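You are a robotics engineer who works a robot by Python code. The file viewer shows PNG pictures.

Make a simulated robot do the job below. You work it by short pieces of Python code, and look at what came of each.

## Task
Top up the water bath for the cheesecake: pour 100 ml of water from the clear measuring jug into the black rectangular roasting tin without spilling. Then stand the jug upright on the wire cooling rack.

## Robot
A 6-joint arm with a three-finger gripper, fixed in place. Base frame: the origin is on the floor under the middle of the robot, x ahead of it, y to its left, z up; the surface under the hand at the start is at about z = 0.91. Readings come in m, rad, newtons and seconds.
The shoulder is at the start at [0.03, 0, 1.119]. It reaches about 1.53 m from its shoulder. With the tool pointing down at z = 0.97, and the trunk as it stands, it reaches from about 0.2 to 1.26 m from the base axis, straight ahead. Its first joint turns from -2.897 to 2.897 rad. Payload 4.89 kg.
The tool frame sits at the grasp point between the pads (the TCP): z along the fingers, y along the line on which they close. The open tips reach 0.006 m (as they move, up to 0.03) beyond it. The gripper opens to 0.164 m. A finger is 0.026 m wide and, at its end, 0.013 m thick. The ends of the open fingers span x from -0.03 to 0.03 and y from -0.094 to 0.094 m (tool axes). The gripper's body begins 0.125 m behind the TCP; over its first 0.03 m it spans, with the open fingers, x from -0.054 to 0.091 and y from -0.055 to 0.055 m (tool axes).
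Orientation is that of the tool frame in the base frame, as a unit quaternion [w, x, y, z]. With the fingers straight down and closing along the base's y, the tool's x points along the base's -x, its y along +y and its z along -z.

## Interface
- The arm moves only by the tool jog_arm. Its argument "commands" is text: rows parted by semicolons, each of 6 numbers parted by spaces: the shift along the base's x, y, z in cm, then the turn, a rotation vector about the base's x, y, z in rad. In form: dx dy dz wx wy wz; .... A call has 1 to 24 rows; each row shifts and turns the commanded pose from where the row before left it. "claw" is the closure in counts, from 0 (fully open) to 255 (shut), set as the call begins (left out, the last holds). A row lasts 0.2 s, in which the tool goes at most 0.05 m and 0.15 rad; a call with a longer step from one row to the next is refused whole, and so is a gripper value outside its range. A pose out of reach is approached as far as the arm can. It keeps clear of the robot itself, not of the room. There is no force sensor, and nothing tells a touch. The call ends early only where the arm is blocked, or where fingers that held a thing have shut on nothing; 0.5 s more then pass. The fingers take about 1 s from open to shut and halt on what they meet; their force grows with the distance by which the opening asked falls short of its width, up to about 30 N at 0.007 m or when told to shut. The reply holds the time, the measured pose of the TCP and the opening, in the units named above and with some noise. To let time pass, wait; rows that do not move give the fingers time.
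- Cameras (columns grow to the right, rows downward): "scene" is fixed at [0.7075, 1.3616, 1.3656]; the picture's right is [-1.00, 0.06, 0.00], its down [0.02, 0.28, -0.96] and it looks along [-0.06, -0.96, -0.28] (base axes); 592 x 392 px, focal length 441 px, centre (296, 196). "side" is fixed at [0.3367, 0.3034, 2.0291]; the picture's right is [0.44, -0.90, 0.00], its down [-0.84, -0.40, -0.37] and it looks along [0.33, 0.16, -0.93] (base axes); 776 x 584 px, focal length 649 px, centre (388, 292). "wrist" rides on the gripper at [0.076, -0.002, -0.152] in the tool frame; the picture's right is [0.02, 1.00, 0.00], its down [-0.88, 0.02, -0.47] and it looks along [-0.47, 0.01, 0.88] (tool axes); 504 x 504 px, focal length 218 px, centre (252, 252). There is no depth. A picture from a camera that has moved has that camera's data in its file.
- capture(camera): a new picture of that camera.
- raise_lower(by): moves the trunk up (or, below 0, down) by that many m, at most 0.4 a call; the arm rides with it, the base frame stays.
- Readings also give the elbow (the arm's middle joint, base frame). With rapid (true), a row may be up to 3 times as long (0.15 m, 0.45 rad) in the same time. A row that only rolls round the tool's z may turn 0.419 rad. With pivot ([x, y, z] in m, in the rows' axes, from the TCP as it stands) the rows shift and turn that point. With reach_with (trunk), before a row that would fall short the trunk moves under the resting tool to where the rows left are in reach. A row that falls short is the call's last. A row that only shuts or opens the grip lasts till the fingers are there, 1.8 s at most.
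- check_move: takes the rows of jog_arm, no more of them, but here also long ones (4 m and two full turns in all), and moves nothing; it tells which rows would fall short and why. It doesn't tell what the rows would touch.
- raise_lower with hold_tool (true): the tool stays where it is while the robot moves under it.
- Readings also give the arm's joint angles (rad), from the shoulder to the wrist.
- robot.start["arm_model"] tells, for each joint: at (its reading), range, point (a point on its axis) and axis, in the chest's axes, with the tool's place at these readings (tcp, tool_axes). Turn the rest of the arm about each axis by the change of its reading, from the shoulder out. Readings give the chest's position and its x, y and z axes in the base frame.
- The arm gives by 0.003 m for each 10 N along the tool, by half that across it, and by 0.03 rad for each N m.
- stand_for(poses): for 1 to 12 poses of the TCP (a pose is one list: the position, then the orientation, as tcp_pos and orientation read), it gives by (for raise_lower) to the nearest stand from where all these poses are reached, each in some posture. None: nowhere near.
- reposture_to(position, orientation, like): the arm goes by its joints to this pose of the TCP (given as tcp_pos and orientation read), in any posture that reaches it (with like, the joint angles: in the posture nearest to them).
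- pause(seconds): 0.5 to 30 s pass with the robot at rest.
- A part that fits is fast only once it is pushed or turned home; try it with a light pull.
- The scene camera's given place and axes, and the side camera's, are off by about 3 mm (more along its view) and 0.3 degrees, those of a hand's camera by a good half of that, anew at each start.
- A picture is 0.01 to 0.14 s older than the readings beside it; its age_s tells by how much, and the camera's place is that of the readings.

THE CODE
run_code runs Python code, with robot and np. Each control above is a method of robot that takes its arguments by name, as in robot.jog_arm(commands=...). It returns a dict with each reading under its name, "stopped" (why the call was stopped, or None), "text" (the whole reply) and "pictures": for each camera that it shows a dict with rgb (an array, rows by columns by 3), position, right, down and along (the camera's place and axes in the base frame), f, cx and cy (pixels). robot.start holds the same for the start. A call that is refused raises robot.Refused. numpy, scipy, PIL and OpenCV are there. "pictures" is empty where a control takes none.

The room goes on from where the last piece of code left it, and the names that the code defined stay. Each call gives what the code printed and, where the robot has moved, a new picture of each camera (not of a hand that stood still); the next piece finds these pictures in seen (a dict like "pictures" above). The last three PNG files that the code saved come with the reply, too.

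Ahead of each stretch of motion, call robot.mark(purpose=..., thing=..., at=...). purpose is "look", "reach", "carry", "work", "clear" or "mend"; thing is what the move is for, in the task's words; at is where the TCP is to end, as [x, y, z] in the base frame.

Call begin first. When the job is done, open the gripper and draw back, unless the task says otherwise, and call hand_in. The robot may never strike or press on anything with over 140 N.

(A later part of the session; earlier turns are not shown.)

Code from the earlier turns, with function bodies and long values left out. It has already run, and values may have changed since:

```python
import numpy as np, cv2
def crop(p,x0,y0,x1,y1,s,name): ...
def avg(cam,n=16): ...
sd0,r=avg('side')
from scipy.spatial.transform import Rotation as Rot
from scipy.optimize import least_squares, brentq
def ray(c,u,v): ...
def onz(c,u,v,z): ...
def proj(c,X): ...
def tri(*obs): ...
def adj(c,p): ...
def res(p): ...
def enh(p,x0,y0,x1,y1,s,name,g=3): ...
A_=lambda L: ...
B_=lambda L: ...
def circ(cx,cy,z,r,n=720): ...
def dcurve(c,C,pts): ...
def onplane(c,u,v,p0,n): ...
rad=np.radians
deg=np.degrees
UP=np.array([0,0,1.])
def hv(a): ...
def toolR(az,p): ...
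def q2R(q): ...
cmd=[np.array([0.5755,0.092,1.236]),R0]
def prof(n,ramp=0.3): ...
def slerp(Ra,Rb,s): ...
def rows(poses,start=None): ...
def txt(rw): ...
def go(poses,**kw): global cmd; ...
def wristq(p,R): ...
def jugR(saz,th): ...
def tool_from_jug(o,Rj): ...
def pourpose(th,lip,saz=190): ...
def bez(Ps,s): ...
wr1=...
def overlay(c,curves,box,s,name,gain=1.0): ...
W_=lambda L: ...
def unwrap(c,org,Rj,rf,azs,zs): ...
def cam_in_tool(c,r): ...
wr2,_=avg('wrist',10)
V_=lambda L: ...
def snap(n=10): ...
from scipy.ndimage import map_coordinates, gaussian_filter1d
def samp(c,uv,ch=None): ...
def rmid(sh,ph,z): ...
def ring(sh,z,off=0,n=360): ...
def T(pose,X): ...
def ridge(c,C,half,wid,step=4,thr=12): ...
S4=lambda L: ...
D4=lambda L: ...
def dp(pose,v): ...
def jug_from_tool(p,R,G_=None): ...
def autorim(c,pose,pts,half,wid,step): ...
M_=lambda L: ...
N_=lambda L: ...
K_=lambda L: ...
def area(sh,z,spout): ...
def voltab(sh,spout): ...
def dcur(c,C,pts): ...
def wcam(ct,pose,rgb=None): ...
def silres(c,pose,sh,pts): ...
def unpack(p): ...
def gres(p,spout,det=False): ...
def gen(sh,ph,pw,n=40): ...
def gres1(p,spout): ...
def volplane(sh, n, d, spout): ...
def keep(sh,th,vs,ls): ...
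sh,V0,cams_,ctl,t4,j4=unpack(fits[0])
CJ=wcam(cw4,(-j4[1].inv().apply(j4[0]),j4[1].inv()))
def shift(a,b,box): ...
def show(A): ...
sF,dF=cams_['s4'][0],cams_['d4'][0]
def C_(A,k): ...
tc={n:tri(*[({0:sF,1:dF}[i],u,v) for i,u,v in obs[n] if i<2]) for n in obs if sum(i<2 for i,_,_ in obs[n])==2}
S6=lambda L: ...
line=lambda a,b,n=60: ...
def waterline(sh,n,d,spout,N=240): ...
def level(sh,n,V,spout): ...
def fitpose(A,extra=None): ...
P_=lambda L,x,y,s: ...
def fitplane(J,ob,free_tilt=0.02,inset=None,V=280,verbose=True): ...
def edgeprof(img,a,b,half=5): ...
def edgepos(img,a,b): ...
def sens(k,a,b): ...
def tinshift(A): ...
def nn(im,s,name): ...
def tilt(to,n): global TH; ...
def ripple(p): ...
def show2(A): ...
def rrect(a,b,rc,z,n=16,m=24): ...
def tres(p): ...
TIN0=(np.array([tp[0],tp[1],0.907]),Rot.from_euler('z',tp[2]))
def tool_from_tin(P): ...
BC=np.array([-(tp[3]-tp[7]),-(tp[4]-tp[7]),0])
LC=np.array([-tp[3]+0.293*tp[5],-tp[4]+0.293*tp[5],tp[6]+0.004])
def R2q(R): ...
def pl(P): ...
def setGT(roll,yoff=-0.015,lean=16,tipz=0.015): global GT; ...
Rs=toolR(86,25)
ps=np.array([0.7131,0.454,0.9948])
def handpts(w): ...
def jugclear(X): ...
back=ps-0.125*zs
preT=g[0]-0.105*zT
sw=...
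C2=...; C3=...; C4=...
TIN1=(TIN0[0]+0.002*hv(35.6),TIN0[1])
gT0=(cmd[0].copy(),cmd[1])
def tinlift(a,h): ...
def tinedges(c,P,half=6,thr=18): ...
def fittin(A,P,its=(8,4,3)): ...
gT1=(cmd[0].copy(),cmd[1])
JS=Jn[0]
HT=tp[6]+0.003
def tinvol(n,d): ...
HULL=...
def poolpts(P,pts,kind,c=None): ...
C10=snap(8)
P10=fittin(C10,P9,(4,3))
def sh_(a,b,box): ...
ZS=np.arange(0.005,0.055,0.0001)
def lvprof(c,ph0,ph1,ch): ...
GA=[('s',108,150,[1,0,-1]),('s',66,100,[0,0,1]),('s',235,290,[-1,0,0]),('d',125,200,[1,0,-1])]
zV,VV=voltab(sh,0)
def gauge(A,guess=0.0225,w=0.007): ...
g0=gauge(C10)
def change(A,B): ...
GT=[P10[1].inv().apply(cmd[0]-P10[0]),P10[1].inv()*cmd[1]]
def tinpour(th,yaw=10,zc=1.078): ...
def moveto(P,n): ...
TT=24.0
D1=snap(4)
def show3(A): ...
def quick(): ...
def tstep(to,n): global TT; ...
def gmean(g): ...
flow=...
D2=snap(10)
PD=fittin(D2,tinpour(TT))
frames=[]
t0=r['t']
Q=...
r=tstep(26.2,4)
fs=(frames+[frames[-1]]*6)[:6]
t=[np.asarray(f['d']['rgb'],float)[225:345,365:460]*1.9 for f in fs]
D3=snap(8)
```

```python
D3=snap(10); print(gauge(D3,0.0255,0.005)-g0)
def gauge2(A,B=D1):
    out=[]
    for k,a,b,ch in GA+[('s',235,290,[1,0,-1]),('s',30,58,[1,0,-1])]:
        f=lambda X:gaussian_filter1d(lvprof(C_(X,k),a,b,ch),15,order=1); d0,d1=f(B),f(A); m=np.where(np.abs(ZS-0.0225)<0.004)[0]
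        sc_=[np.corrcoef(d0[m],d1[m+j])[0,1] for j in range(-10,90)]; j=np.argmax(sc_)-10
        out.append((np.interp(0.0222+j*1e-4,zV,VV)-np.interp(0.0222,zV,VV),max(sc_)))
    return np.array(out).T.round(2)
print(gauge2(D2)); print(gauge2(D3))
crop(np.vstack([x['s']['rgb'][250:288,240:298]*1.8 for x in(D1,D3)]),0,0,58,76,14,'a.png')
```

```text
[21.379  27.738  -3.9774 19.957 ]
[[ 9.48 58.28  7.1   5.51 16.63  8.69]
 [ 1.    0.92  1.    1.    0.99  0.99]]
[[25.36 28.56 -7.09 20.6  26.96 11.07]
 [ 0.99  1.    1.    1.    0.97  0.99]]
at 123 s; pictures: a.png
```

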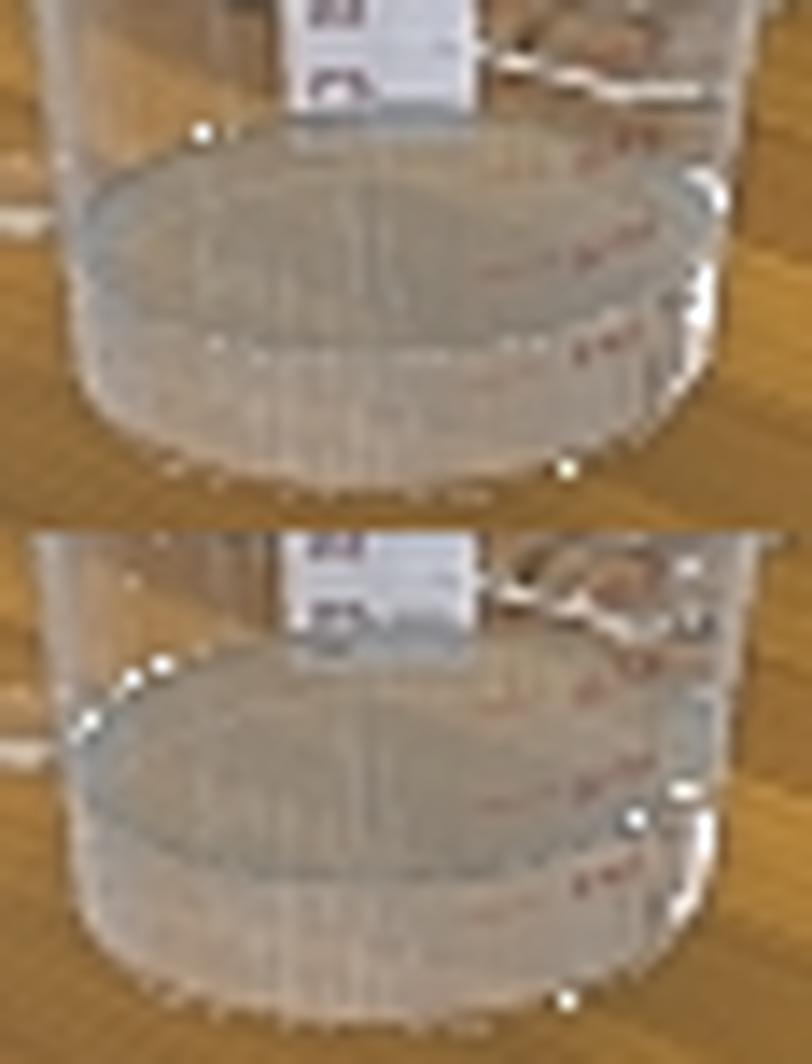

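```python
def poolvol(A,P):
    c=C_(A,'d'); n=P[1].inv().apply(UP); d0=brentq(lambda d:tinvol(n,d)-255,-0.1,0.1); ds=d0+np.arange(-0.007,0.007,0.00005); out=[]
    # shoreline on the floor
    x=np.linspace(-0.06,0.0,60)[None]; y=(ds[:,None]-n[2]*0.002-n[0]*x)/n[1]; X=np.stack([x+0*y,y,0.002+0*y],-1)
    p=np.median(samp(c,proj(c,T(P,X.reshape(-1,3)))).reshape(y.shape),1); out.append(ds[np.argmin(gaussian_filter1d(p,8,order=1))])
    # line on the short wall
    k=0.0178/(HT-0.002); x=np.linspace(-0.11,-0.01,80)[None]; h=(ds[:,None]-n[0]*x+n[1]*0.162-n[2]*0.002)/(n[2]-k*n[1]); X=np.stack([x+0*h,-0.162-k*h,0.002+h],-1)
    p=np.median(samp(c,proj(c,T(P,X.reshape(-1,3)))).reshape(h.shape),1); out.append(ds[np.argmin(gaussian_filter1d(p,14,order=1))])
    return [round(tinvol(n,d),1) for d in out]
for nm,A,P in(('C10',C10,P10),('D1',D1,tinpour(24.2)),('D2',D2,tinpour(25.3)),('D3',D3,tinpour(26.4))):
    Pf=fittin(A,P); print(nm,poolvol(A,Pf))
```

```text
n pts [80, 26] mad 0.57 origin [0.8208 0.6527 1.1524] tilt 20.59 dir 39.8
C10 [np.float64(241.6), np.float64(233.0)]
n pts [71, 26] mad 0.52 origin [0.8253 0.6582 1.16  ] tilt 24.23 dir 45.7
D1 [np.float64(248.4), np.float64(238.8)]
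n pts [71, 26] mad 0.4 origin [0.8242 0.6564 1.1642] tilt 25.31 dir 45.5
D2 [np.float64(241.4), np.float64(223.9)]
n pts [67, 27] mad 0.32 origin [0.8229 0.6566 1.1684] tilt 26.57 dir 45.4
D3 [np.float64(234.9), np.float64(217.3)]
at 123 s; pictures: none, as the robot has not moved
```

```python
frames=[]; r=tstep(28.9,7); t0=r['t']
while True:
    Q=quick(); frames.append(Q); gq=gauge(Q,0.0255,0.005)-g0; print(r['t'],gq.round(0))
    if (gq[0]+gq[1]+gq[3])/3>37 or r['t']-t0>2.8: break
    r=robot.pause(seconds=0.5)
r=tstep(26.2,4); robot.pause(seconds=2.0)
D4_=snap(10); print(gauge(D4_,0.027,0.005)-g0); print(gauge2(D4_)); PD=fittin(D4_,tinpour(26.4)); print(poolvol(D4_,PD))
crop(np.vstack([x['s']['rgb'][250:288,240:298]*1.8 for x in(D1,D4_)]),0,0,58,76,14,'a.png')
fs=(frames+[frames[-1]]*6)[:6]
t=[np.asarray(f['d']['rgb'],float)[225:345,365:460]*1.9 for f in fs]
crop(np.vstack([np.hstack(t[:3]),np.hstack(t[3:])]),0,0,285,240,4.5,'b.png')
```

```text
t 124.5 stopped None pos [0.6889, 0.6081, 1.1633] err [0.002  0.0012 0.0007] rot err deg [ 0.1198 -0.2499  0.2597] w 0.0075 q [-0.672, 0.248, 0.0, 2.262, 0.353, 0.707, 1.862]
124.5 [24. 28.  0. 17.]
125.1 [22. 28.  1. 23.]
125.8 [32. 27.  2. 35.]
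126.3 [33. 29.  3. 42.]
127.0 [40. 29.  4. 43.]
t 128.1 stopped None pos [0.6882, 0.6077, 1.1613] err [ 0.0005 -0.0003  0.0017] rot err deg [-0.0103 -0.4016  0.286 ] w 0.0075 q [-0.677, 0.25, 0.0, 2.241, 0.312, 0.747, 1.89]
[42.943  34.1401 32.1146 24.7586]
[[40.57 38.17 32.57 26.16 58.28 -7.88]
 [ 1.    0.98  1.    1.    0.98  0.23]]
n pts [70, 30] mad 0.45 origin [0.8231 0.6557 1.1691] tilt 26.55 dir 44.6
[np.float64(226.0), np.float64(195.3)]
at 131 s; pictures: scene, wrist, side, a.png, b.png
```

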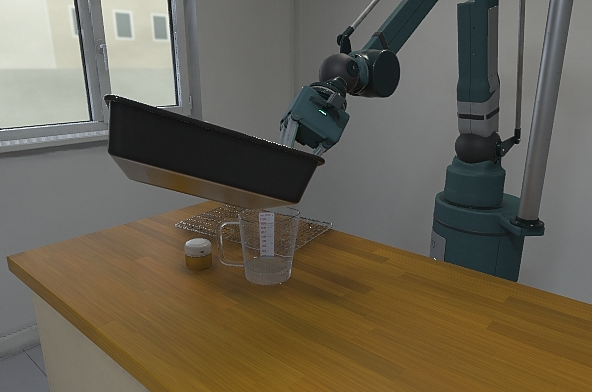

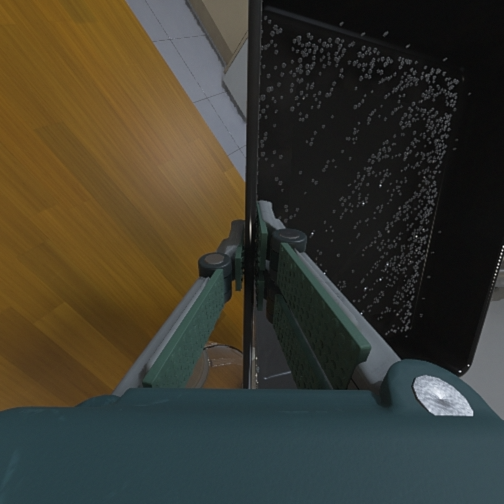

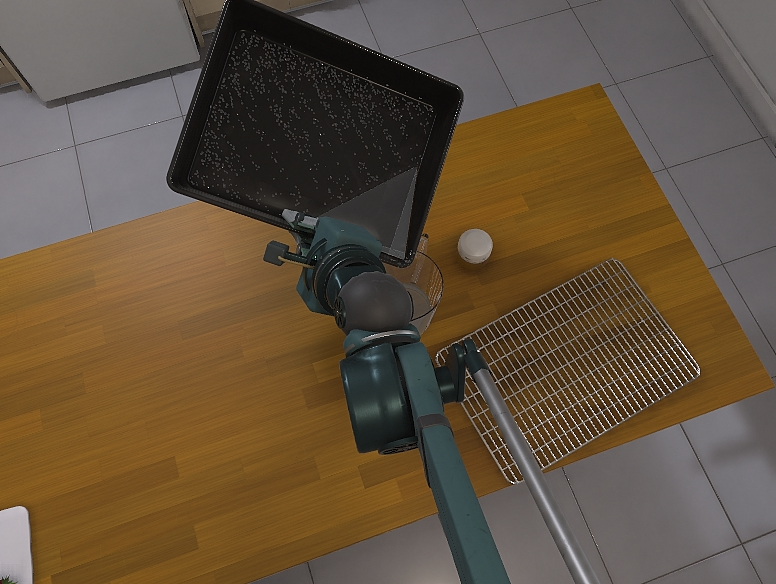

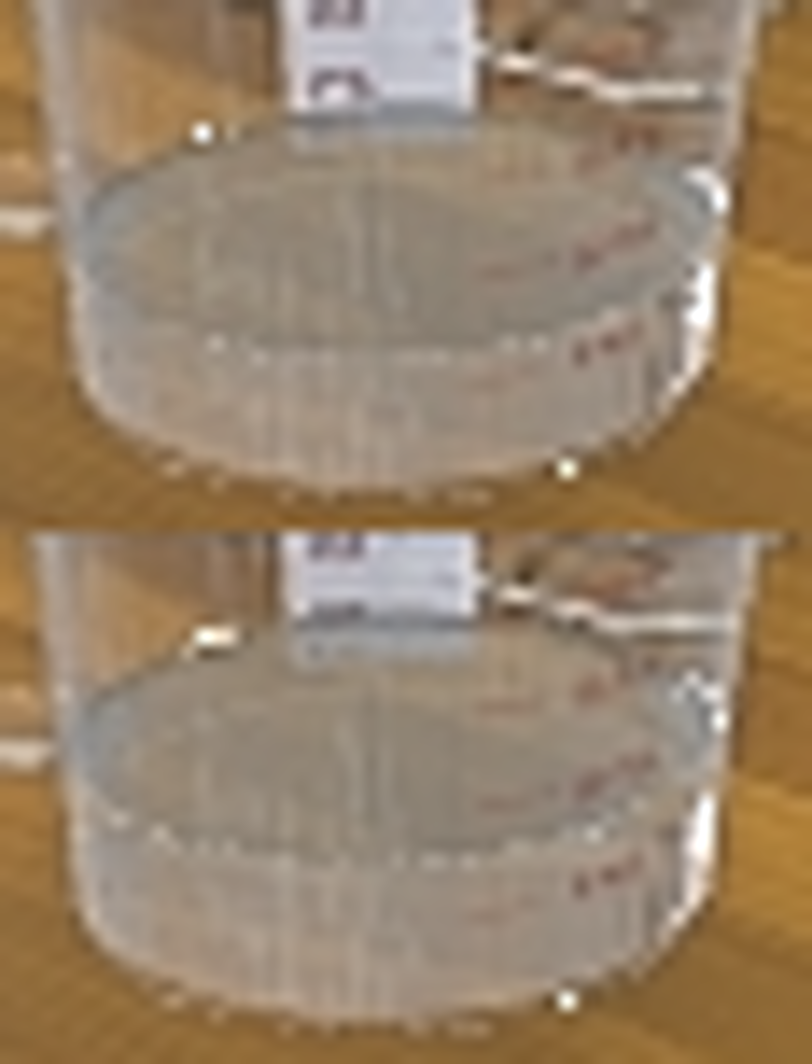

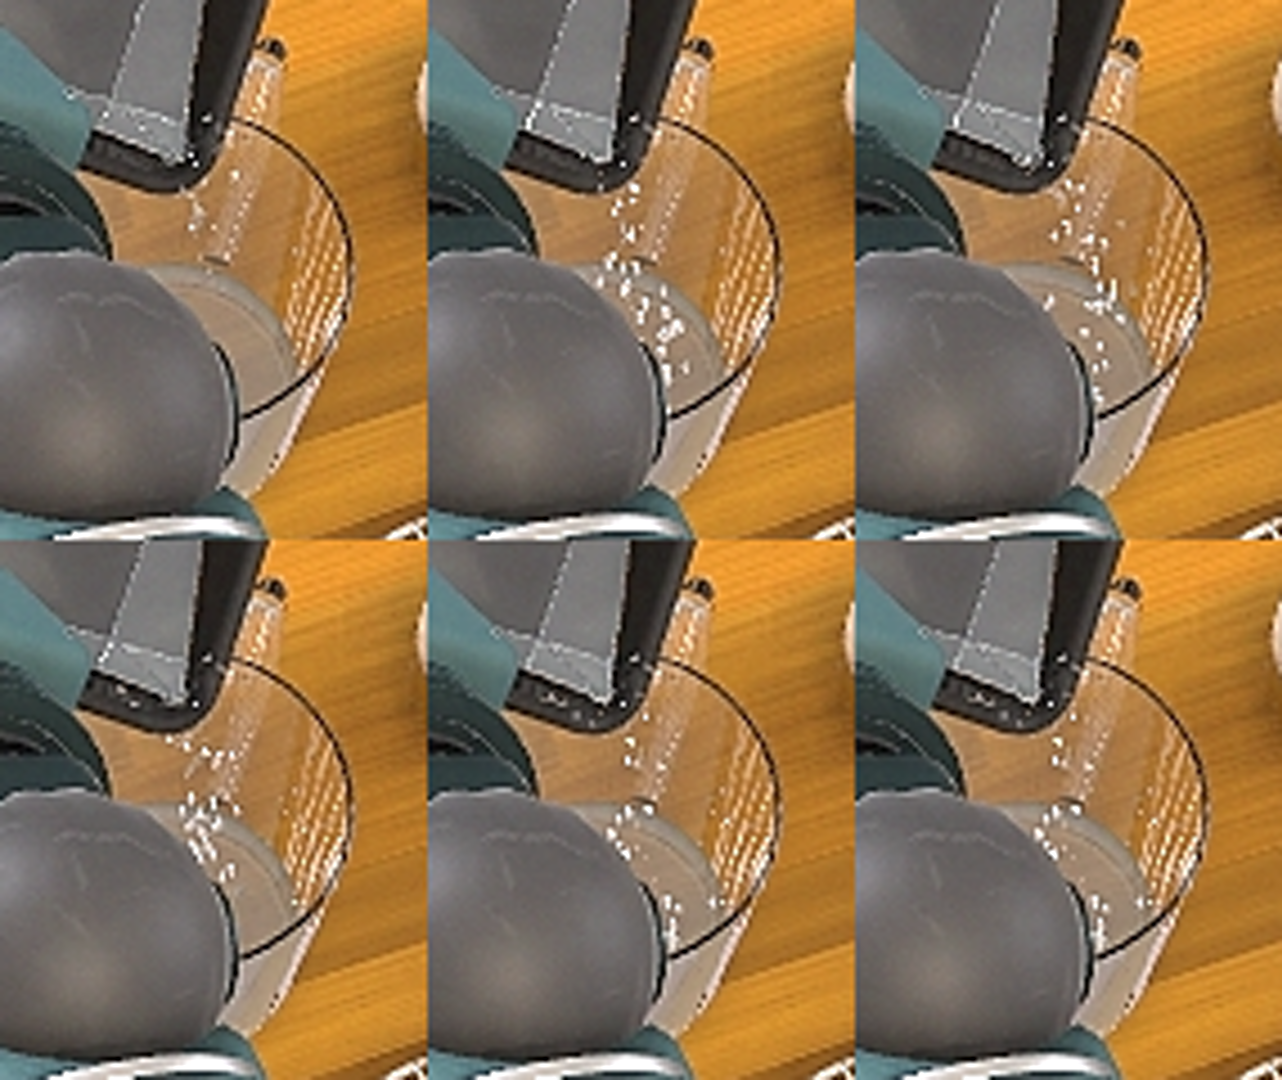

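```python
Pn=tinpour(TT); Rr=gT1[1]*GT[1].inv(); Pb=(gT1[0]-Rr.apply(GT[0]),Rr)
c0=T(Pb,BC); c1=T(Pn,BC); tps=[]
for s in 1-prof(24,0.35):
    s=max(s,0); c=bez([c0,c0+UP*0.15,c0+UP*0.19,c1*0.5+c0*0.5+UP*0.10,c1],s); w=np.clip((s-0.25)/0.75,0,1)**1.5
    R=slerp(Pb[1],Pn[1],w); tps.append((c-R.apply(BC),R))
cl=[round(float(jugclear(T(q,HULL))),3) for q in tps]; print(cl)
print([round(float(deg(np.arccos(q[1].apply(UP)[2]))),1) for q in tps])
poses=[tool_from_tin(q) for q in tps]; poses[-1]=gT1
dn=[(gT1[0]+(gT0[0]-gT1[0])*s,slerp(gT1[1],gT0[1],s)) for s in prof(10,0.45)]
ck=robot.check_move(commands=txt(rows(poses)))['text']; print(ck)
if 'every row' in ck and min(cl)>0.014:
    robot.mark(purpose='mend',thing='set the roasting tin back in its place',at=[float(v) for v in gT0[0]])
    r=go(poses)
    if r['stopped'] is None: r=go(dn)
    E1=snap(4); PE=fittin(E1,TIN1); print(PE[0]-TIN0[0],deg((PE[1]*TIN0[1].inv()).as_rotvec()))
```

```text
[0.019, 0.02, 0.022, 0.024, 0.026, 0.029, 0.032, 0.034, 0.042, 0.047, 0.051, 0.052, 0.052, 0.051, 0.051, 0.053, 0.053, 0.041, 0.035, 0.035, 0.035, 0.035, 0.035, 0.035]
[26.1, 25.7, 25.0, 24.1, 22.9, 21.6, 20.0, 18.3, 16.6, 15.1, 13.7, 12.5, 11.5, 10.8, 10.2, 10.0, 10.0, 10.0, 10.0, 10.0, 10.0, 10.0, 10.0, 10.0]
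every row is in reach
t 139.4 stopped None pos [0.4216, 0.5799, 0.9608] err [0.0009 0.0005 0.0003] rot err deg [-0.3094 -0.3772  0.3319] w 0.0075 q [-0.932, 0.291, 0.0, 2.601, 0.124, 1.052, 1.777]
t 141.7 stopped None pos [0.4276, 0.5826, 0.953] err [ 0.0004 -0.0015  0.0031] rot err deg [ 0.6963 -0.7759  0.2244] w 0.0075 q [-0.899, 0.337, 0.0, 2.546, 0.187, 1.222, 1.772]
n pts [55, 46] mad 0.59 origin [0.5295 0.6792 0.9041] tilt 0.79 dir 157.1
[ 0.0011  0.0032 -0.0029] [-0.1769  0.7663  0.4717]
at 142 s; pictures: scene, wrist, side
```

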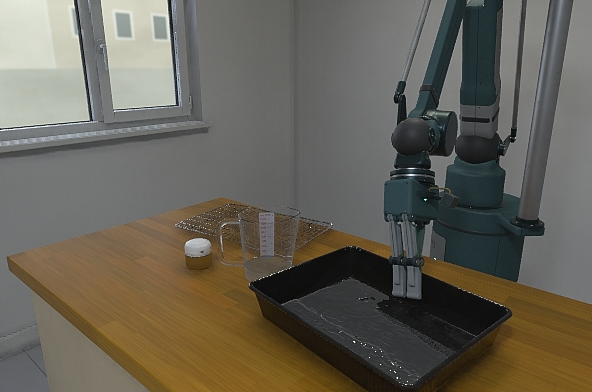

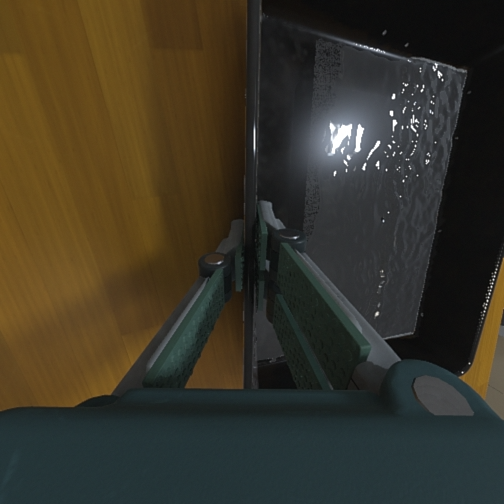

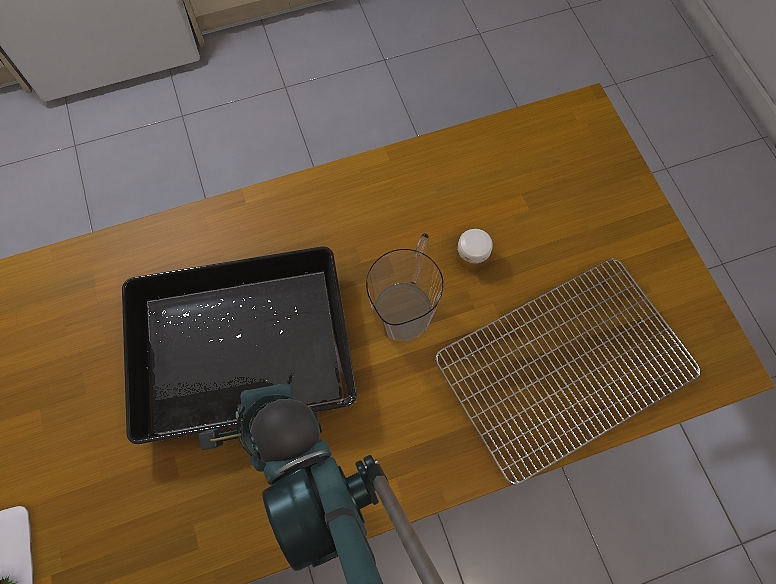

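```python
robot.mark(purpose='clear',thing='roasting tin',at=[float(v) for v in preT])
r=go([(cmd[0],cmd[1])],claw=208)
p0=cmd[0].copy(); r=go([(p0+(preT-p0)*s,cmd[1]) for s in prof(6,0.35)])
robot.mark(purpose='reach',thing='clear measuring jug',at=[float(v) for v in ps])
r=go(sw[-2::-1]+[(back,Rs)],claw=22)
E2=snap(10)
crop(np.hstack([x['w']['rgb'][190:275,200:295]*1.6 for x in(wr1 and {'w':wr1},E2)]),0,0,190,85,7,'a.png')
print(sh_(C3['w'],E2['w'],(170,115,345,200)),sh_(C4['d'],E2['d'],(360,228,450,270)))
```

```text
t 142.7 stopped None pos [0.4276, 0.5825, 0.9531] err [ 0.0004 -0.0016  0.0032] rot err deg [ 0.2329 -0.155   0.2217] w 0.0299 q [-0.897, 0.339, 0.0, 2.541, 0.188, 1.234, 1.773]
t 144.1 stopped None pos [0.4211, 0.5459, 1.049] err [0.0008 0.0002 0.0017] rot err deg [ 0.2329 -0.155   0.2217] w 0.0299 q [-0.866, 0.138, 0.0, 2.344, 0.199, 1.241, 1.74]
t 147.8 stopped None pos [0.705, 0.3411, 1.0483] err [-0.0002  0.0001  0.0007] rot err deg [ 0.031  -0.3099 -0.0395] w 0.1491 q [-0.11, 0.489, 0.0, 2.601, 1.131, 1.405, 1.642]
(array([-0.2628, -0.472 ], dtype=float32), 0.98) (array([ 0.0038, -0.0025], dtype=float32), 0.997)
at 148 s; pictures: scene, wrist, side, a.png
```

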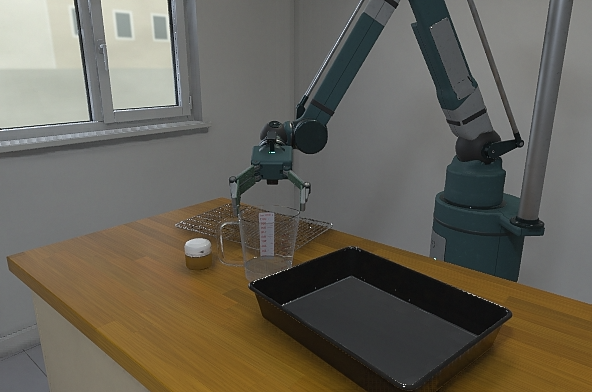

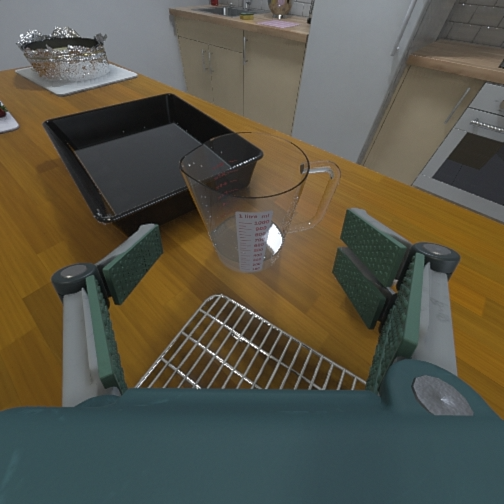

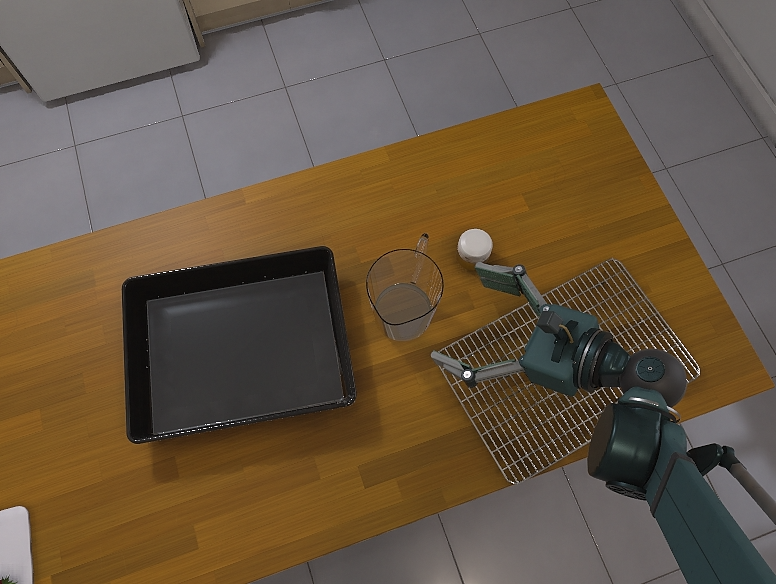

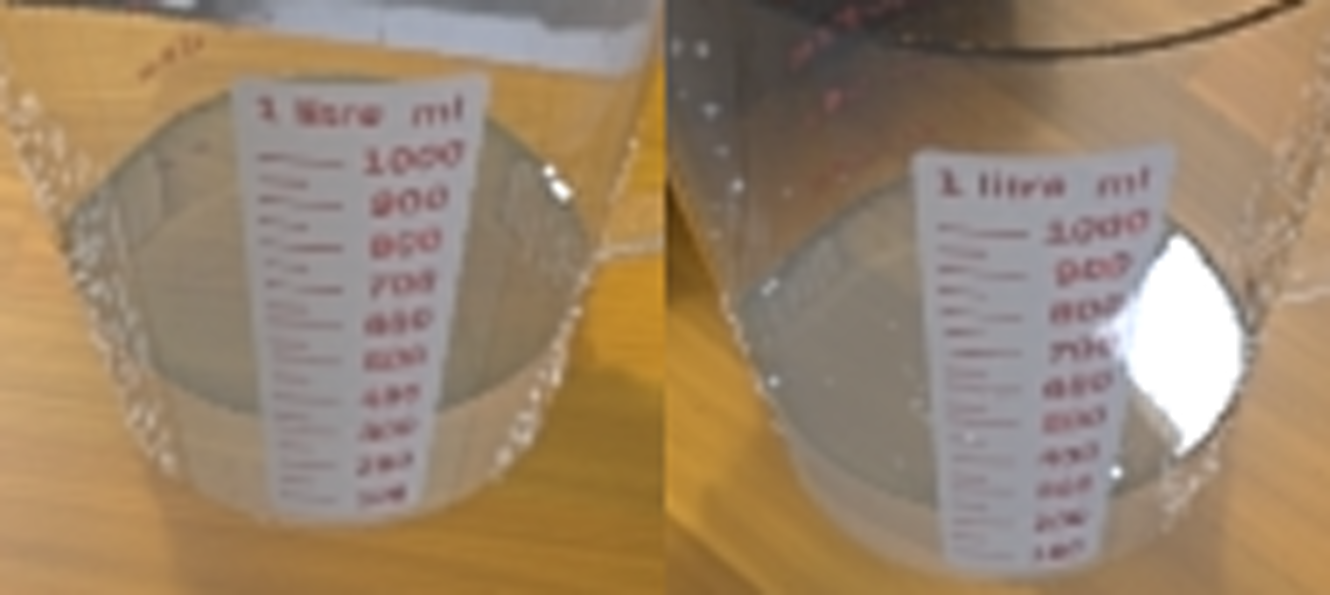

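```python
r=go([(back+(ps-back)*s,Rs) for s in prof(8,0.35)])
E3=snap(10)
def wlevel(img,guess):
    c=dict(CJ); c['rgb']=img['rgb']; P=(np.zeros(3),Rot.identity())
    for half in(8,2):
        rp=ridge(c,T(P,ring(sh,sh[2])),half,4,3,10)
        o=least_squares(lambda v:np.r_[dcur(c,T(dp(P,v),ring(sh,sh[2])),rp)/0.3,v[3:5]/0.001,v[5]/0.02],np.zeros(6),loss='soft_l1',x_scale=0.001); P=dp(P,o.x)
    s=sh.copy(); s[3]=0; out=[]
    for a,b in((-75,-55),(-100,-80),(-125,-100),(-150,-125)):
        ph,z=np.meshgrid(rad(np.linspace(a,b,40)),ZS); r_=rmid(s,ph,z)-0.001
        X=T(P,np.stack([r_*np.cos(ph),r_*np.sin(ph),z],-1).reshape(-1,3)); p=np.median(samp(c,proj(c,X),[1,0,-1]).reshape(ph.shape),1)
        d=gaussian_filter1d(p,10,order=1); m=np.abs(ZS-guess)<0.008; out.append(np.interp(ZS[m][np.argmax(d[m])],zV,VV))
    return np.round(out,1),round(float(np.mean(out)),1)
print('start',wlevel(wr2,0.04),'after pour',wlevel(C2['w'],0.023),'now',wlevel(E3['w'],0.027))
crop(np.hstack([x['rgb'][200:300,190:315]*1.6 for x in(wr2,E3['w'])]),0,0,250,100,5,'a.png')
# rack: place and height
cwE=wcam(ctl,(back,Rs)); print(tri((cwE,217,294.5),(dF,420+67/4,220+541/4),(sF,1147/4,180+294/4)))
r4=tri((dF,699.5,372),(sF,922/4,180+95/4)); print(r4); RC=(tc['r1'][0]+tc['r2'][0]+tc['r3'][0]+r4[0])/4; print(RC)
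crop(E2['w']['rgb']*1.6,130,280,380,395,5,'b.png')
```

```text
t 149.7 stopped None pos [0.7136, 0.4546, 0.9953] err [0.0005 0.0006 0.0005] rot err deg [ 0.031  -0.3099 -0.0395] w 0.1491 q [-0.272, 0.606, 0.0, 2.663, 1.114, 1.258, 1.716]
start (array([315.6, 318.2, 317.3, 317.3]), 317.1) after pour (array([184.3, 185.1, 183.5, 183.5]), 184.1) now (array([220.4, 219.6, 218.8, 218. ]), 219.2)
(array([0.6668, 0.3621, 0.9218]), [[0.1, -0.5], [0.4, -0.0], [0.2, 0.1]])
(array([ 0.8381, -0.0631,  0.9202]), [[0.2, -0.4], [0.2, 0.1]])
[0.7525 0.1492 0.9208]
at 150 s; pictures: scene, wrist, side, a.png, b.png
```

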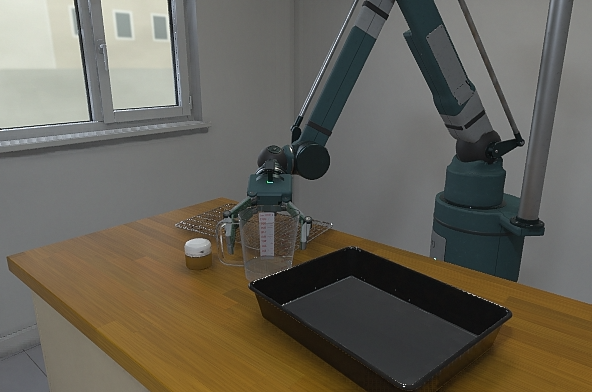

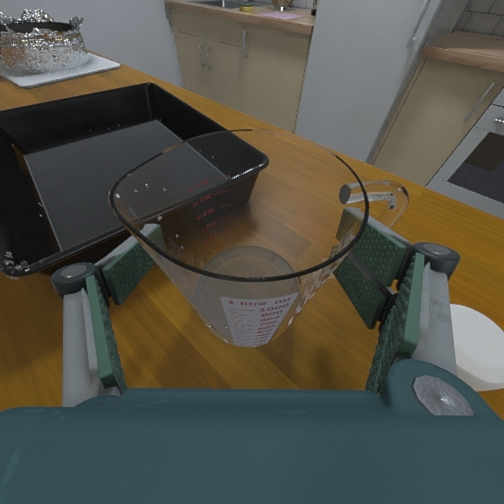

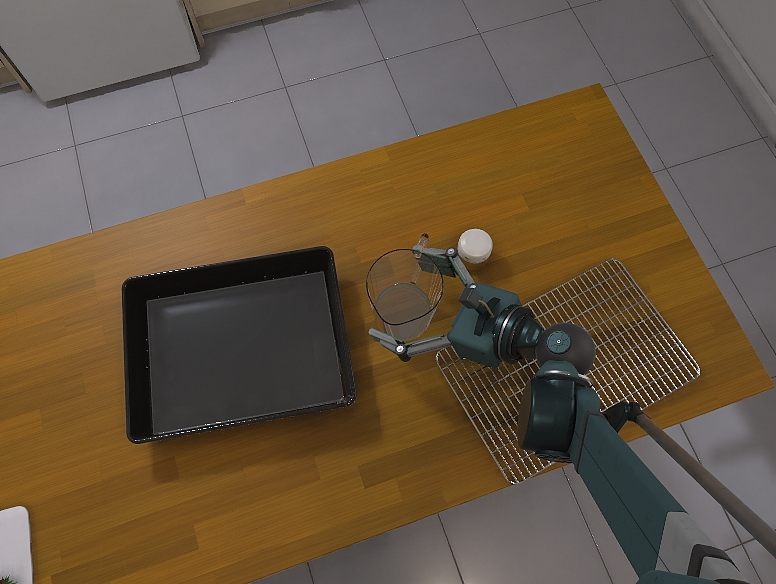

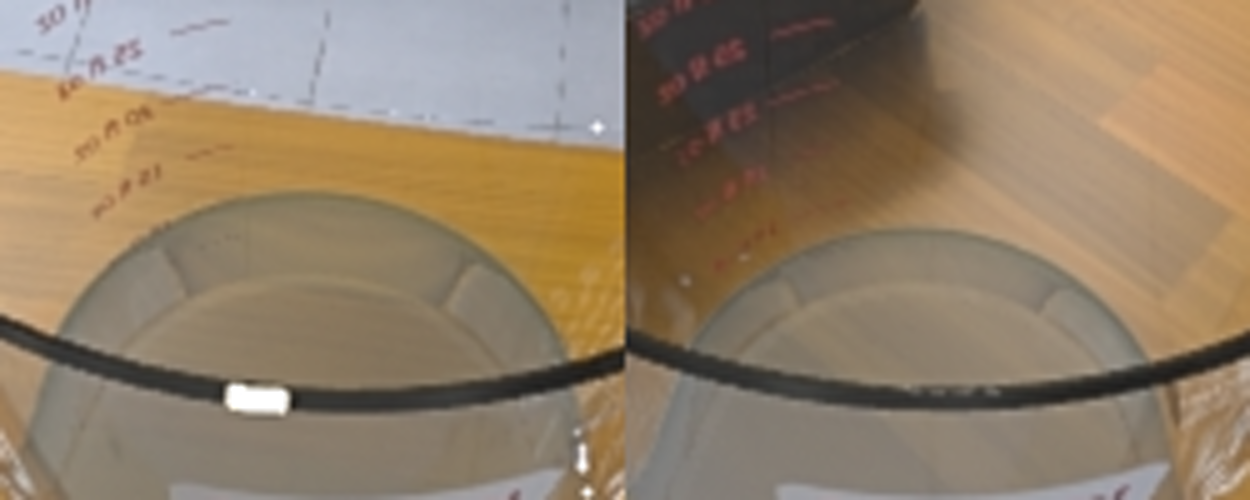

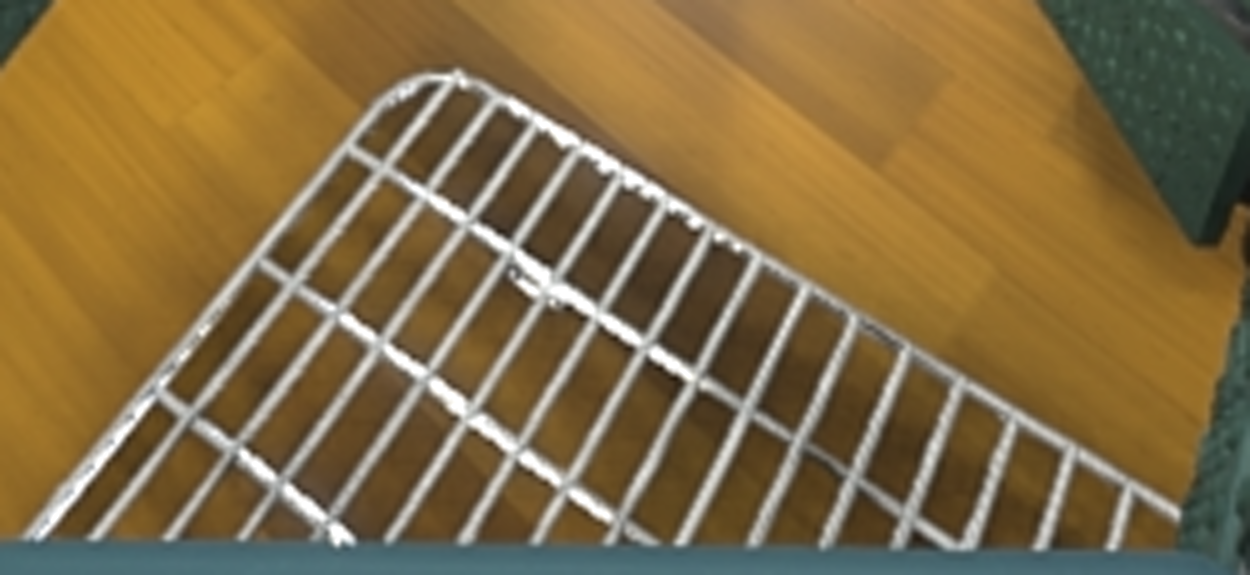

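```python
r=go([(cmd[0],cmd[1])],claw=255)
Rr_=toolR(70,25); pr_=np.array([RC[0],RC[1]+0.004,ps[2]+0.0162])
poses=[]
for s in prof(18,0.35):
    p=bez([ps,ps+UP*0.09,ps+[-0.005,-0.05,0.085],pr_+[-0.02,0.06,0.06],pr_+UP*0.06,pr_+UP*0.025,pr_],s)
    u=np.clip((ps[1]-p[1])/(ps[1]-pr_[1]),0,1); poses.append((p,slerp(Rs,Rr_,u*u)))
hp=np.array([[-0.115,0,0.045],[-0.1,0,0.03],[-0.07,0,0.025],[-0.05,0,0]])
def jarclear(X):
    d=np.hypot(*(X[:,:2]-[0.878,0.383]).T)-0.034; h=X[:,2]-0.968; return np.where((d>0)&(h>0),np.hypot(d,h),np.maximum(d,h)).min()
cl=[round(float(jarclear(np.r_[T(jug_from_tool(*q),hp),T(q,handpts(0.116))])),3) for q in poses]; print(cl); print(np.array([q[0] for q in poses]))
ck=robot.check_move(commands=txt(rows(poses+[(pr_-0.14*Rr_.as_matrix()[:,2]+UP*0.03,Rr_)])))['text']; print(ck)
if 'every row' in ck and min(cl)>0.02 and 0.11<r['width']<0.12:
    robot.mark(purpose='carry',thing='clear measuring jug onto the wire cooling rack',at=[float(v) for v in pr_])
    r=go(poses)
    E4=snap(6); crop(E4['s']['rgb']*1.6,165,140,345,265,6,'a.png')
    print(sh_(E3['w'],E4['w'],(228,298,275,330)))
```

```text
t 151.0 stopped None pos [0.7138, 0.4545, 0.9953] err [0.0007 0.0005 0.0005] rot err deg [ 0.031  -0.3099 -0.0395] w 0.1156 q [-0.272, 0.606, 0.0, 2.663, 1.114, 1.257, 1.716]
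[0.057, 0.057, 0.057, 0.057, 0.055, 0.051, 0.054, 0.074, 0.109, 0.147, 0.18, 0.199, 0.204, 0.204, 0.202, 0.201, 0.2, 0.199]
[[0.7131 0.454  0.9984]
 [0.7131 0.4534 1.0084]
 [0.713  0.4509 1.0228]
 [0.713  0.4436 1.0388]
 [0.7135 0.4276 1.0533]
 [0.7154 0.3988 1.0642]
 [0.7194 0.3567 1.07  ]
 [0.725  0.3098 1.0711]
 [0.7316 0.2636 1.0689]
 [0.7382 0.2229 1.0641]
 [0.744  0.1911 1.057 ]
 [0.7485 0.1696 1.0474]
 [0.751  0.1589 1.0373]
 [0.7521 0.1547 1.028 ]
 [0.7525 0.1535 1.0205]
 [0.7525 0.1532 1.0152]
 [0.7525 0.1532 1.012 ]
 [0.7525 0.1532 1.011 ]]
every row is in reach
t 154.9 stopped None pos [0.7517, 0.1532, 1.0142] err [-0.0008  0.      0.0032] rot err deg [ 0.092  -0.2964  0.1272] w 0.1156 q [0.157, 0.529, 0.0, 2.691, 1.129, 1.395, 1.648]
None
at 155 s; pictures: scene, wrist, side, a.png
```

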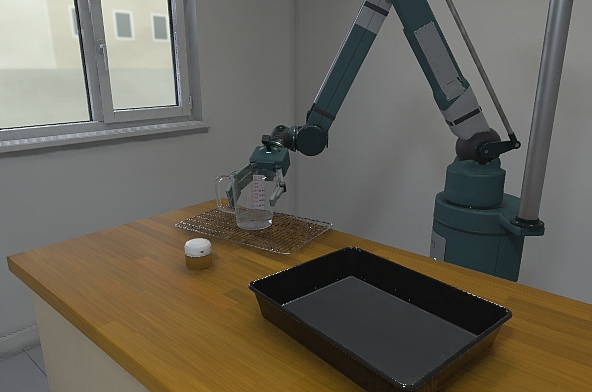

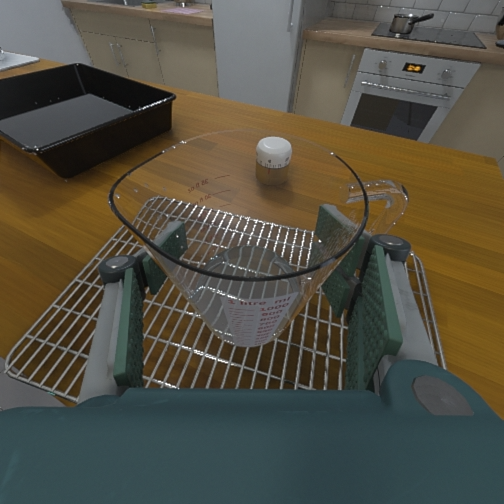

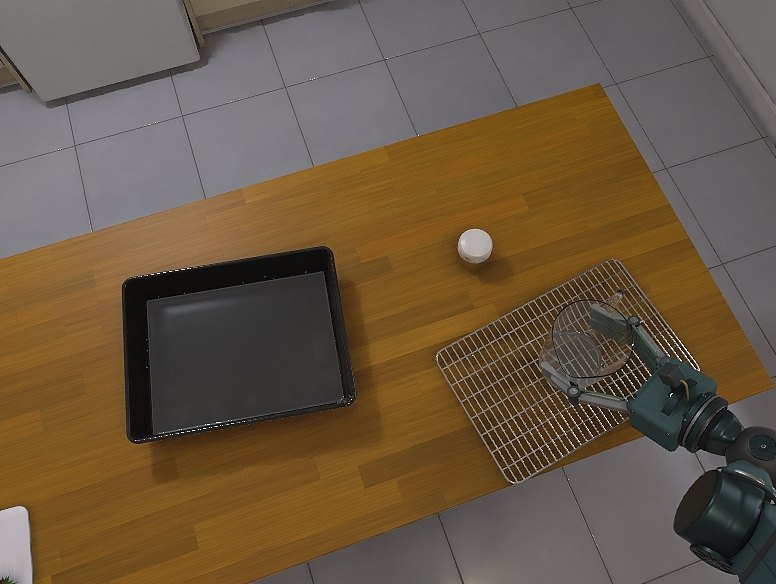

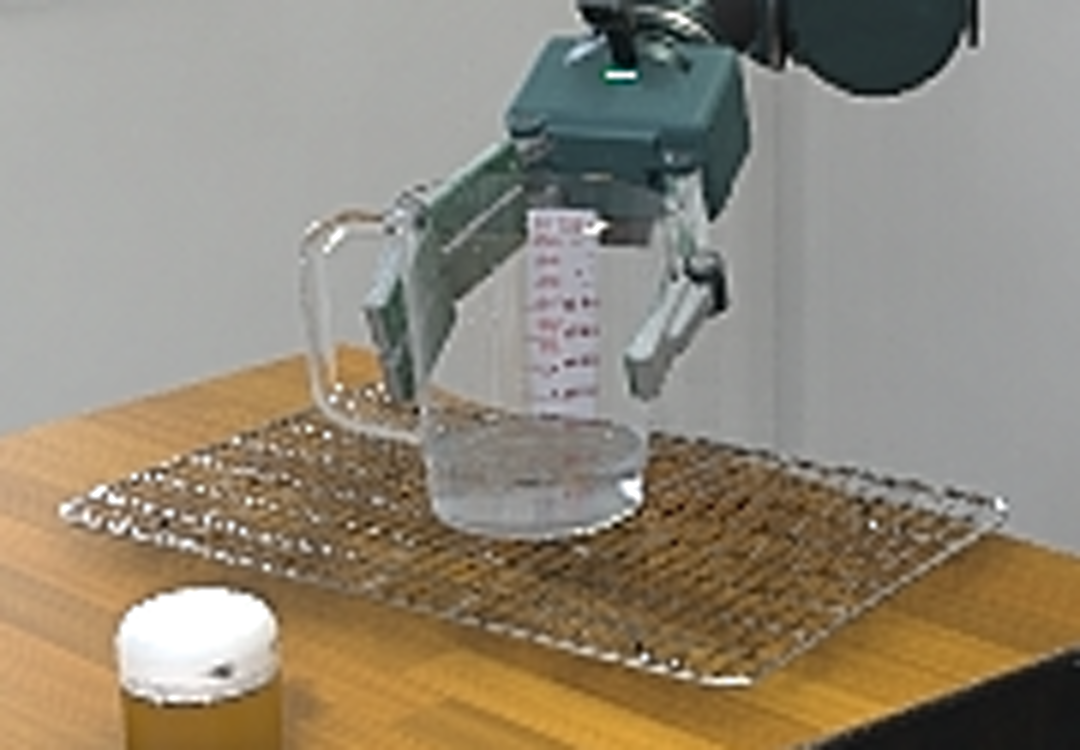

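```python
zr=Rr_.as_matrix()[:,2]; end=pr_-0.19*zr+UP*0.04
poses=[(bez([pr_,pr_-0.08*zr,pr_-0.16*zr,end],s),Rr_) for s in prof(9,0.35)]
ck=robot.check_move(commands=txt(rows(poses)))['text']; print(ck)
if 'every row' in ck:
    robot.mark(purpose='clear',thing='clear measuring jug',at=[float(v) for v in end])
    r=go([(cmd[0],cmd[1])],claw=22)
    if r['width']>0.14: r=go(poses)
    E5=snap(8)
    crop(E5['w']['rgb']*1.5,120,100,390,330,4,'a.png')
    k=sd0['rgb'][450:,50:350].mean((0,1))/E5['d']['rgb'][450:,50:350].mean((0,1))
    crop(np.clip(128+4*(E5['d']['rgb']*k-sd0['rgb']),0,255),60,80,740,540,1.8,'b.png')
    crop(E5['s']['rgb']*1.5,150,150,420,330,4.5,'c.png')
```

```text
every row is in reach
t 155.9 stopped None pos [0.7524, 0.1533, 1.0127] err [-0.0001  0.0001  0.0017] rot err deg [ 0.092  -0.2964  0.1272] w 0.1497 q [0.157, 0.531, 0.0, 2.693, 1.129, 1.395, 1.648]
t 158.0 stopped None pos [0.694, -0.0077, 1.1329] err [0.0004 0.0009 0.0016] rot err deg [-0.1571 -0.2778  0.0062] w 0.1497 q [0.428, 0.314, 0.0, 2.459, 1.133, 1.642, 1.531]
at 158 s; pictures: scene, wrist, side, a.png, b.png, c.png
```

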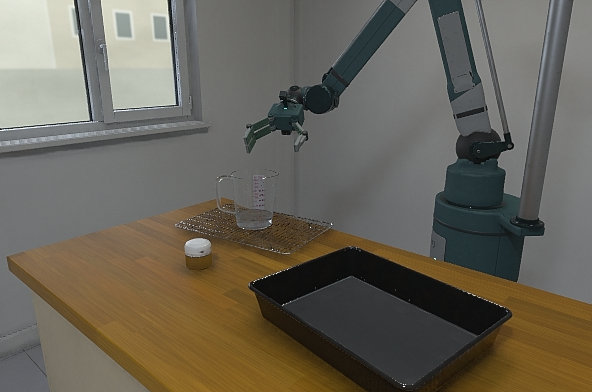

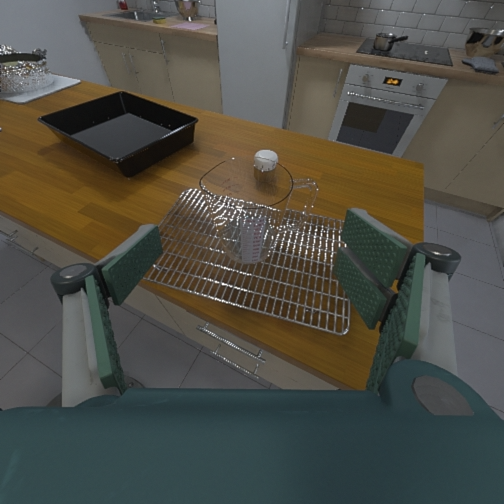

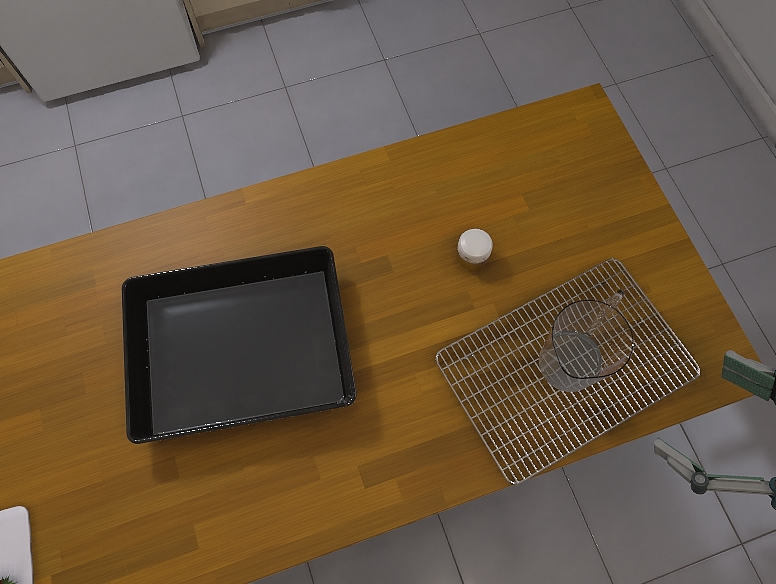

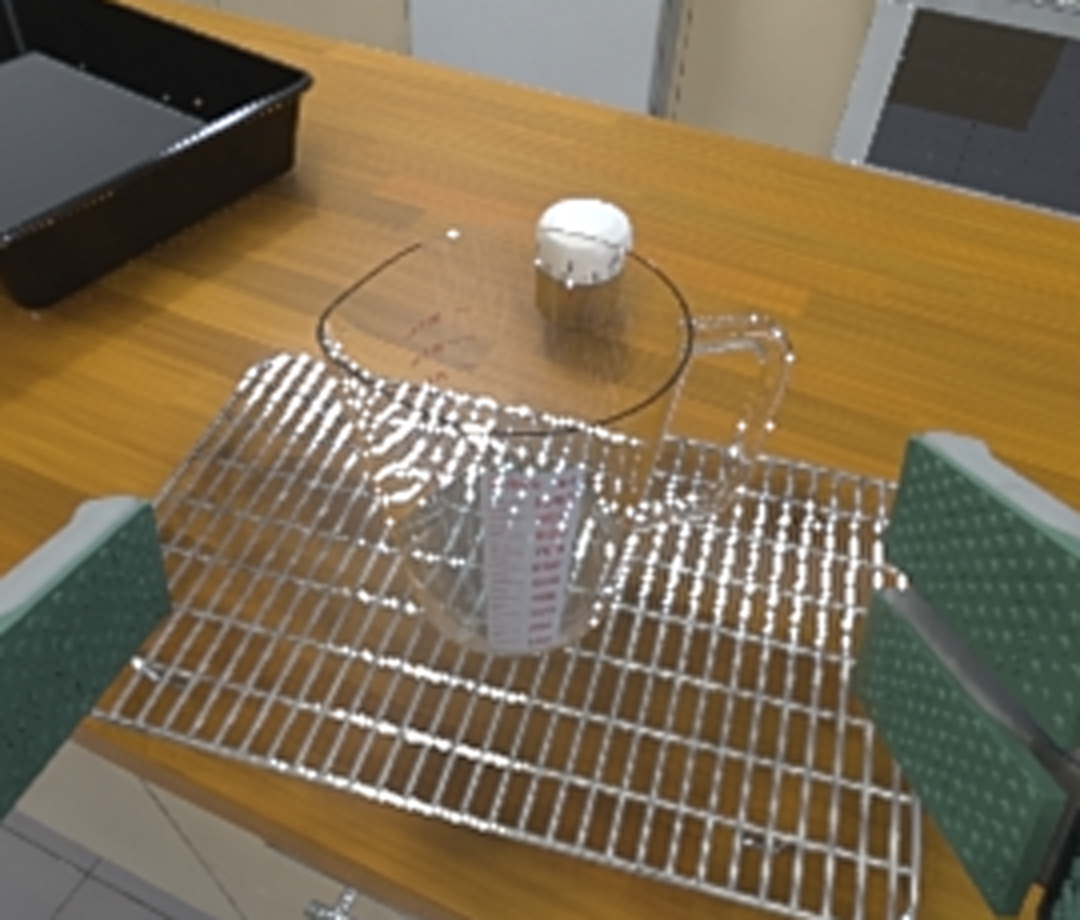

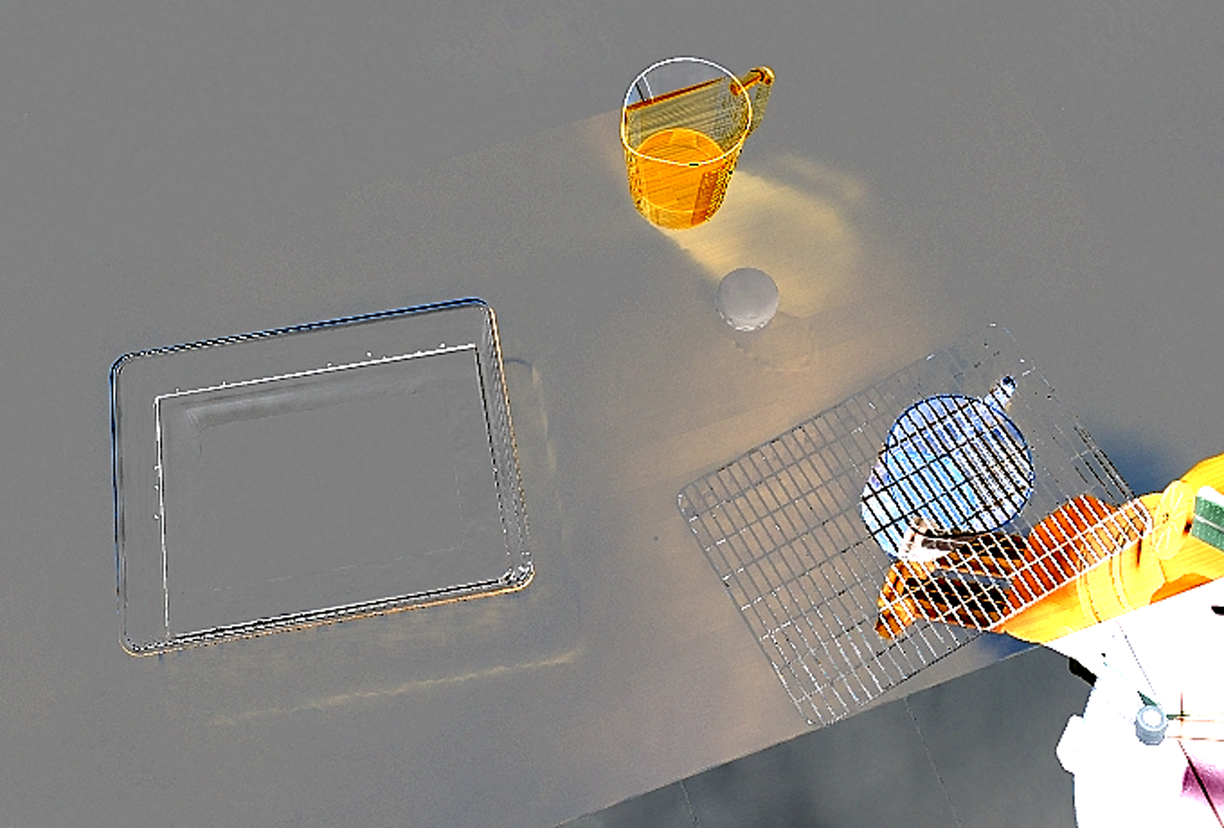

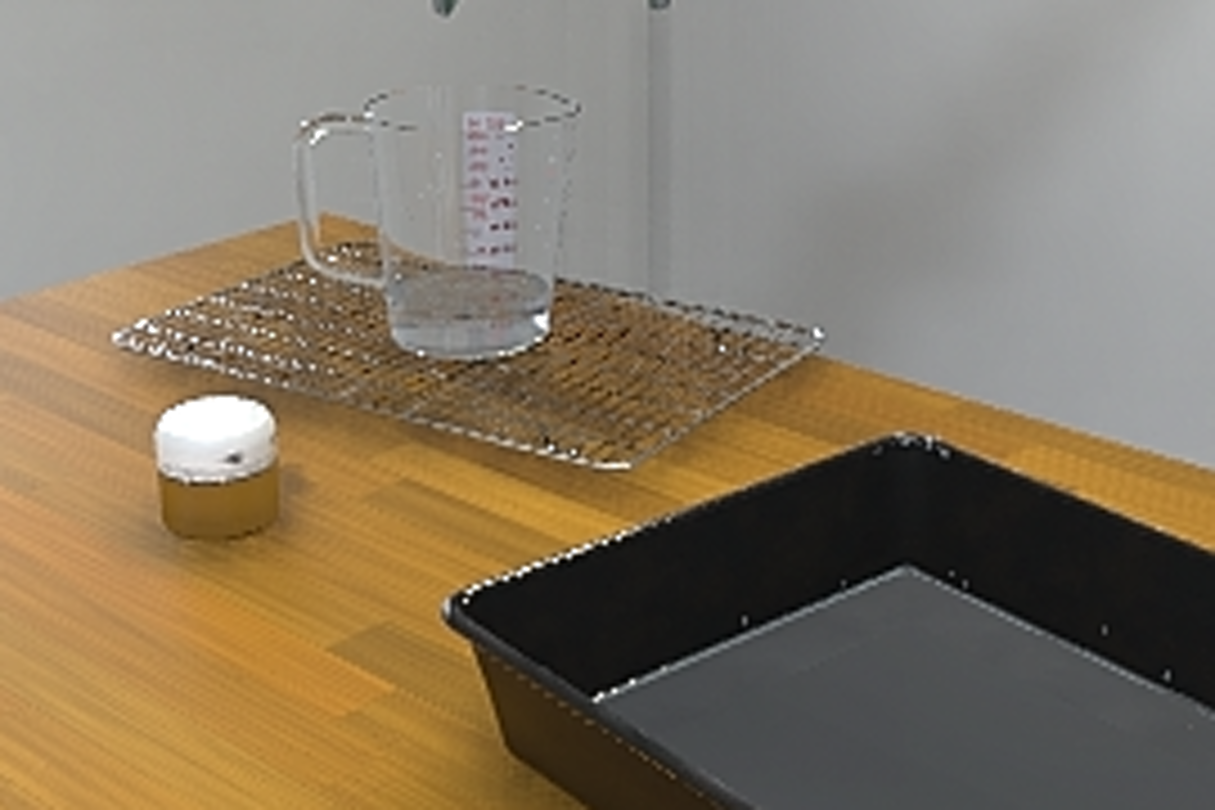

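Request:
hand_in()

```text
Handed in.
```

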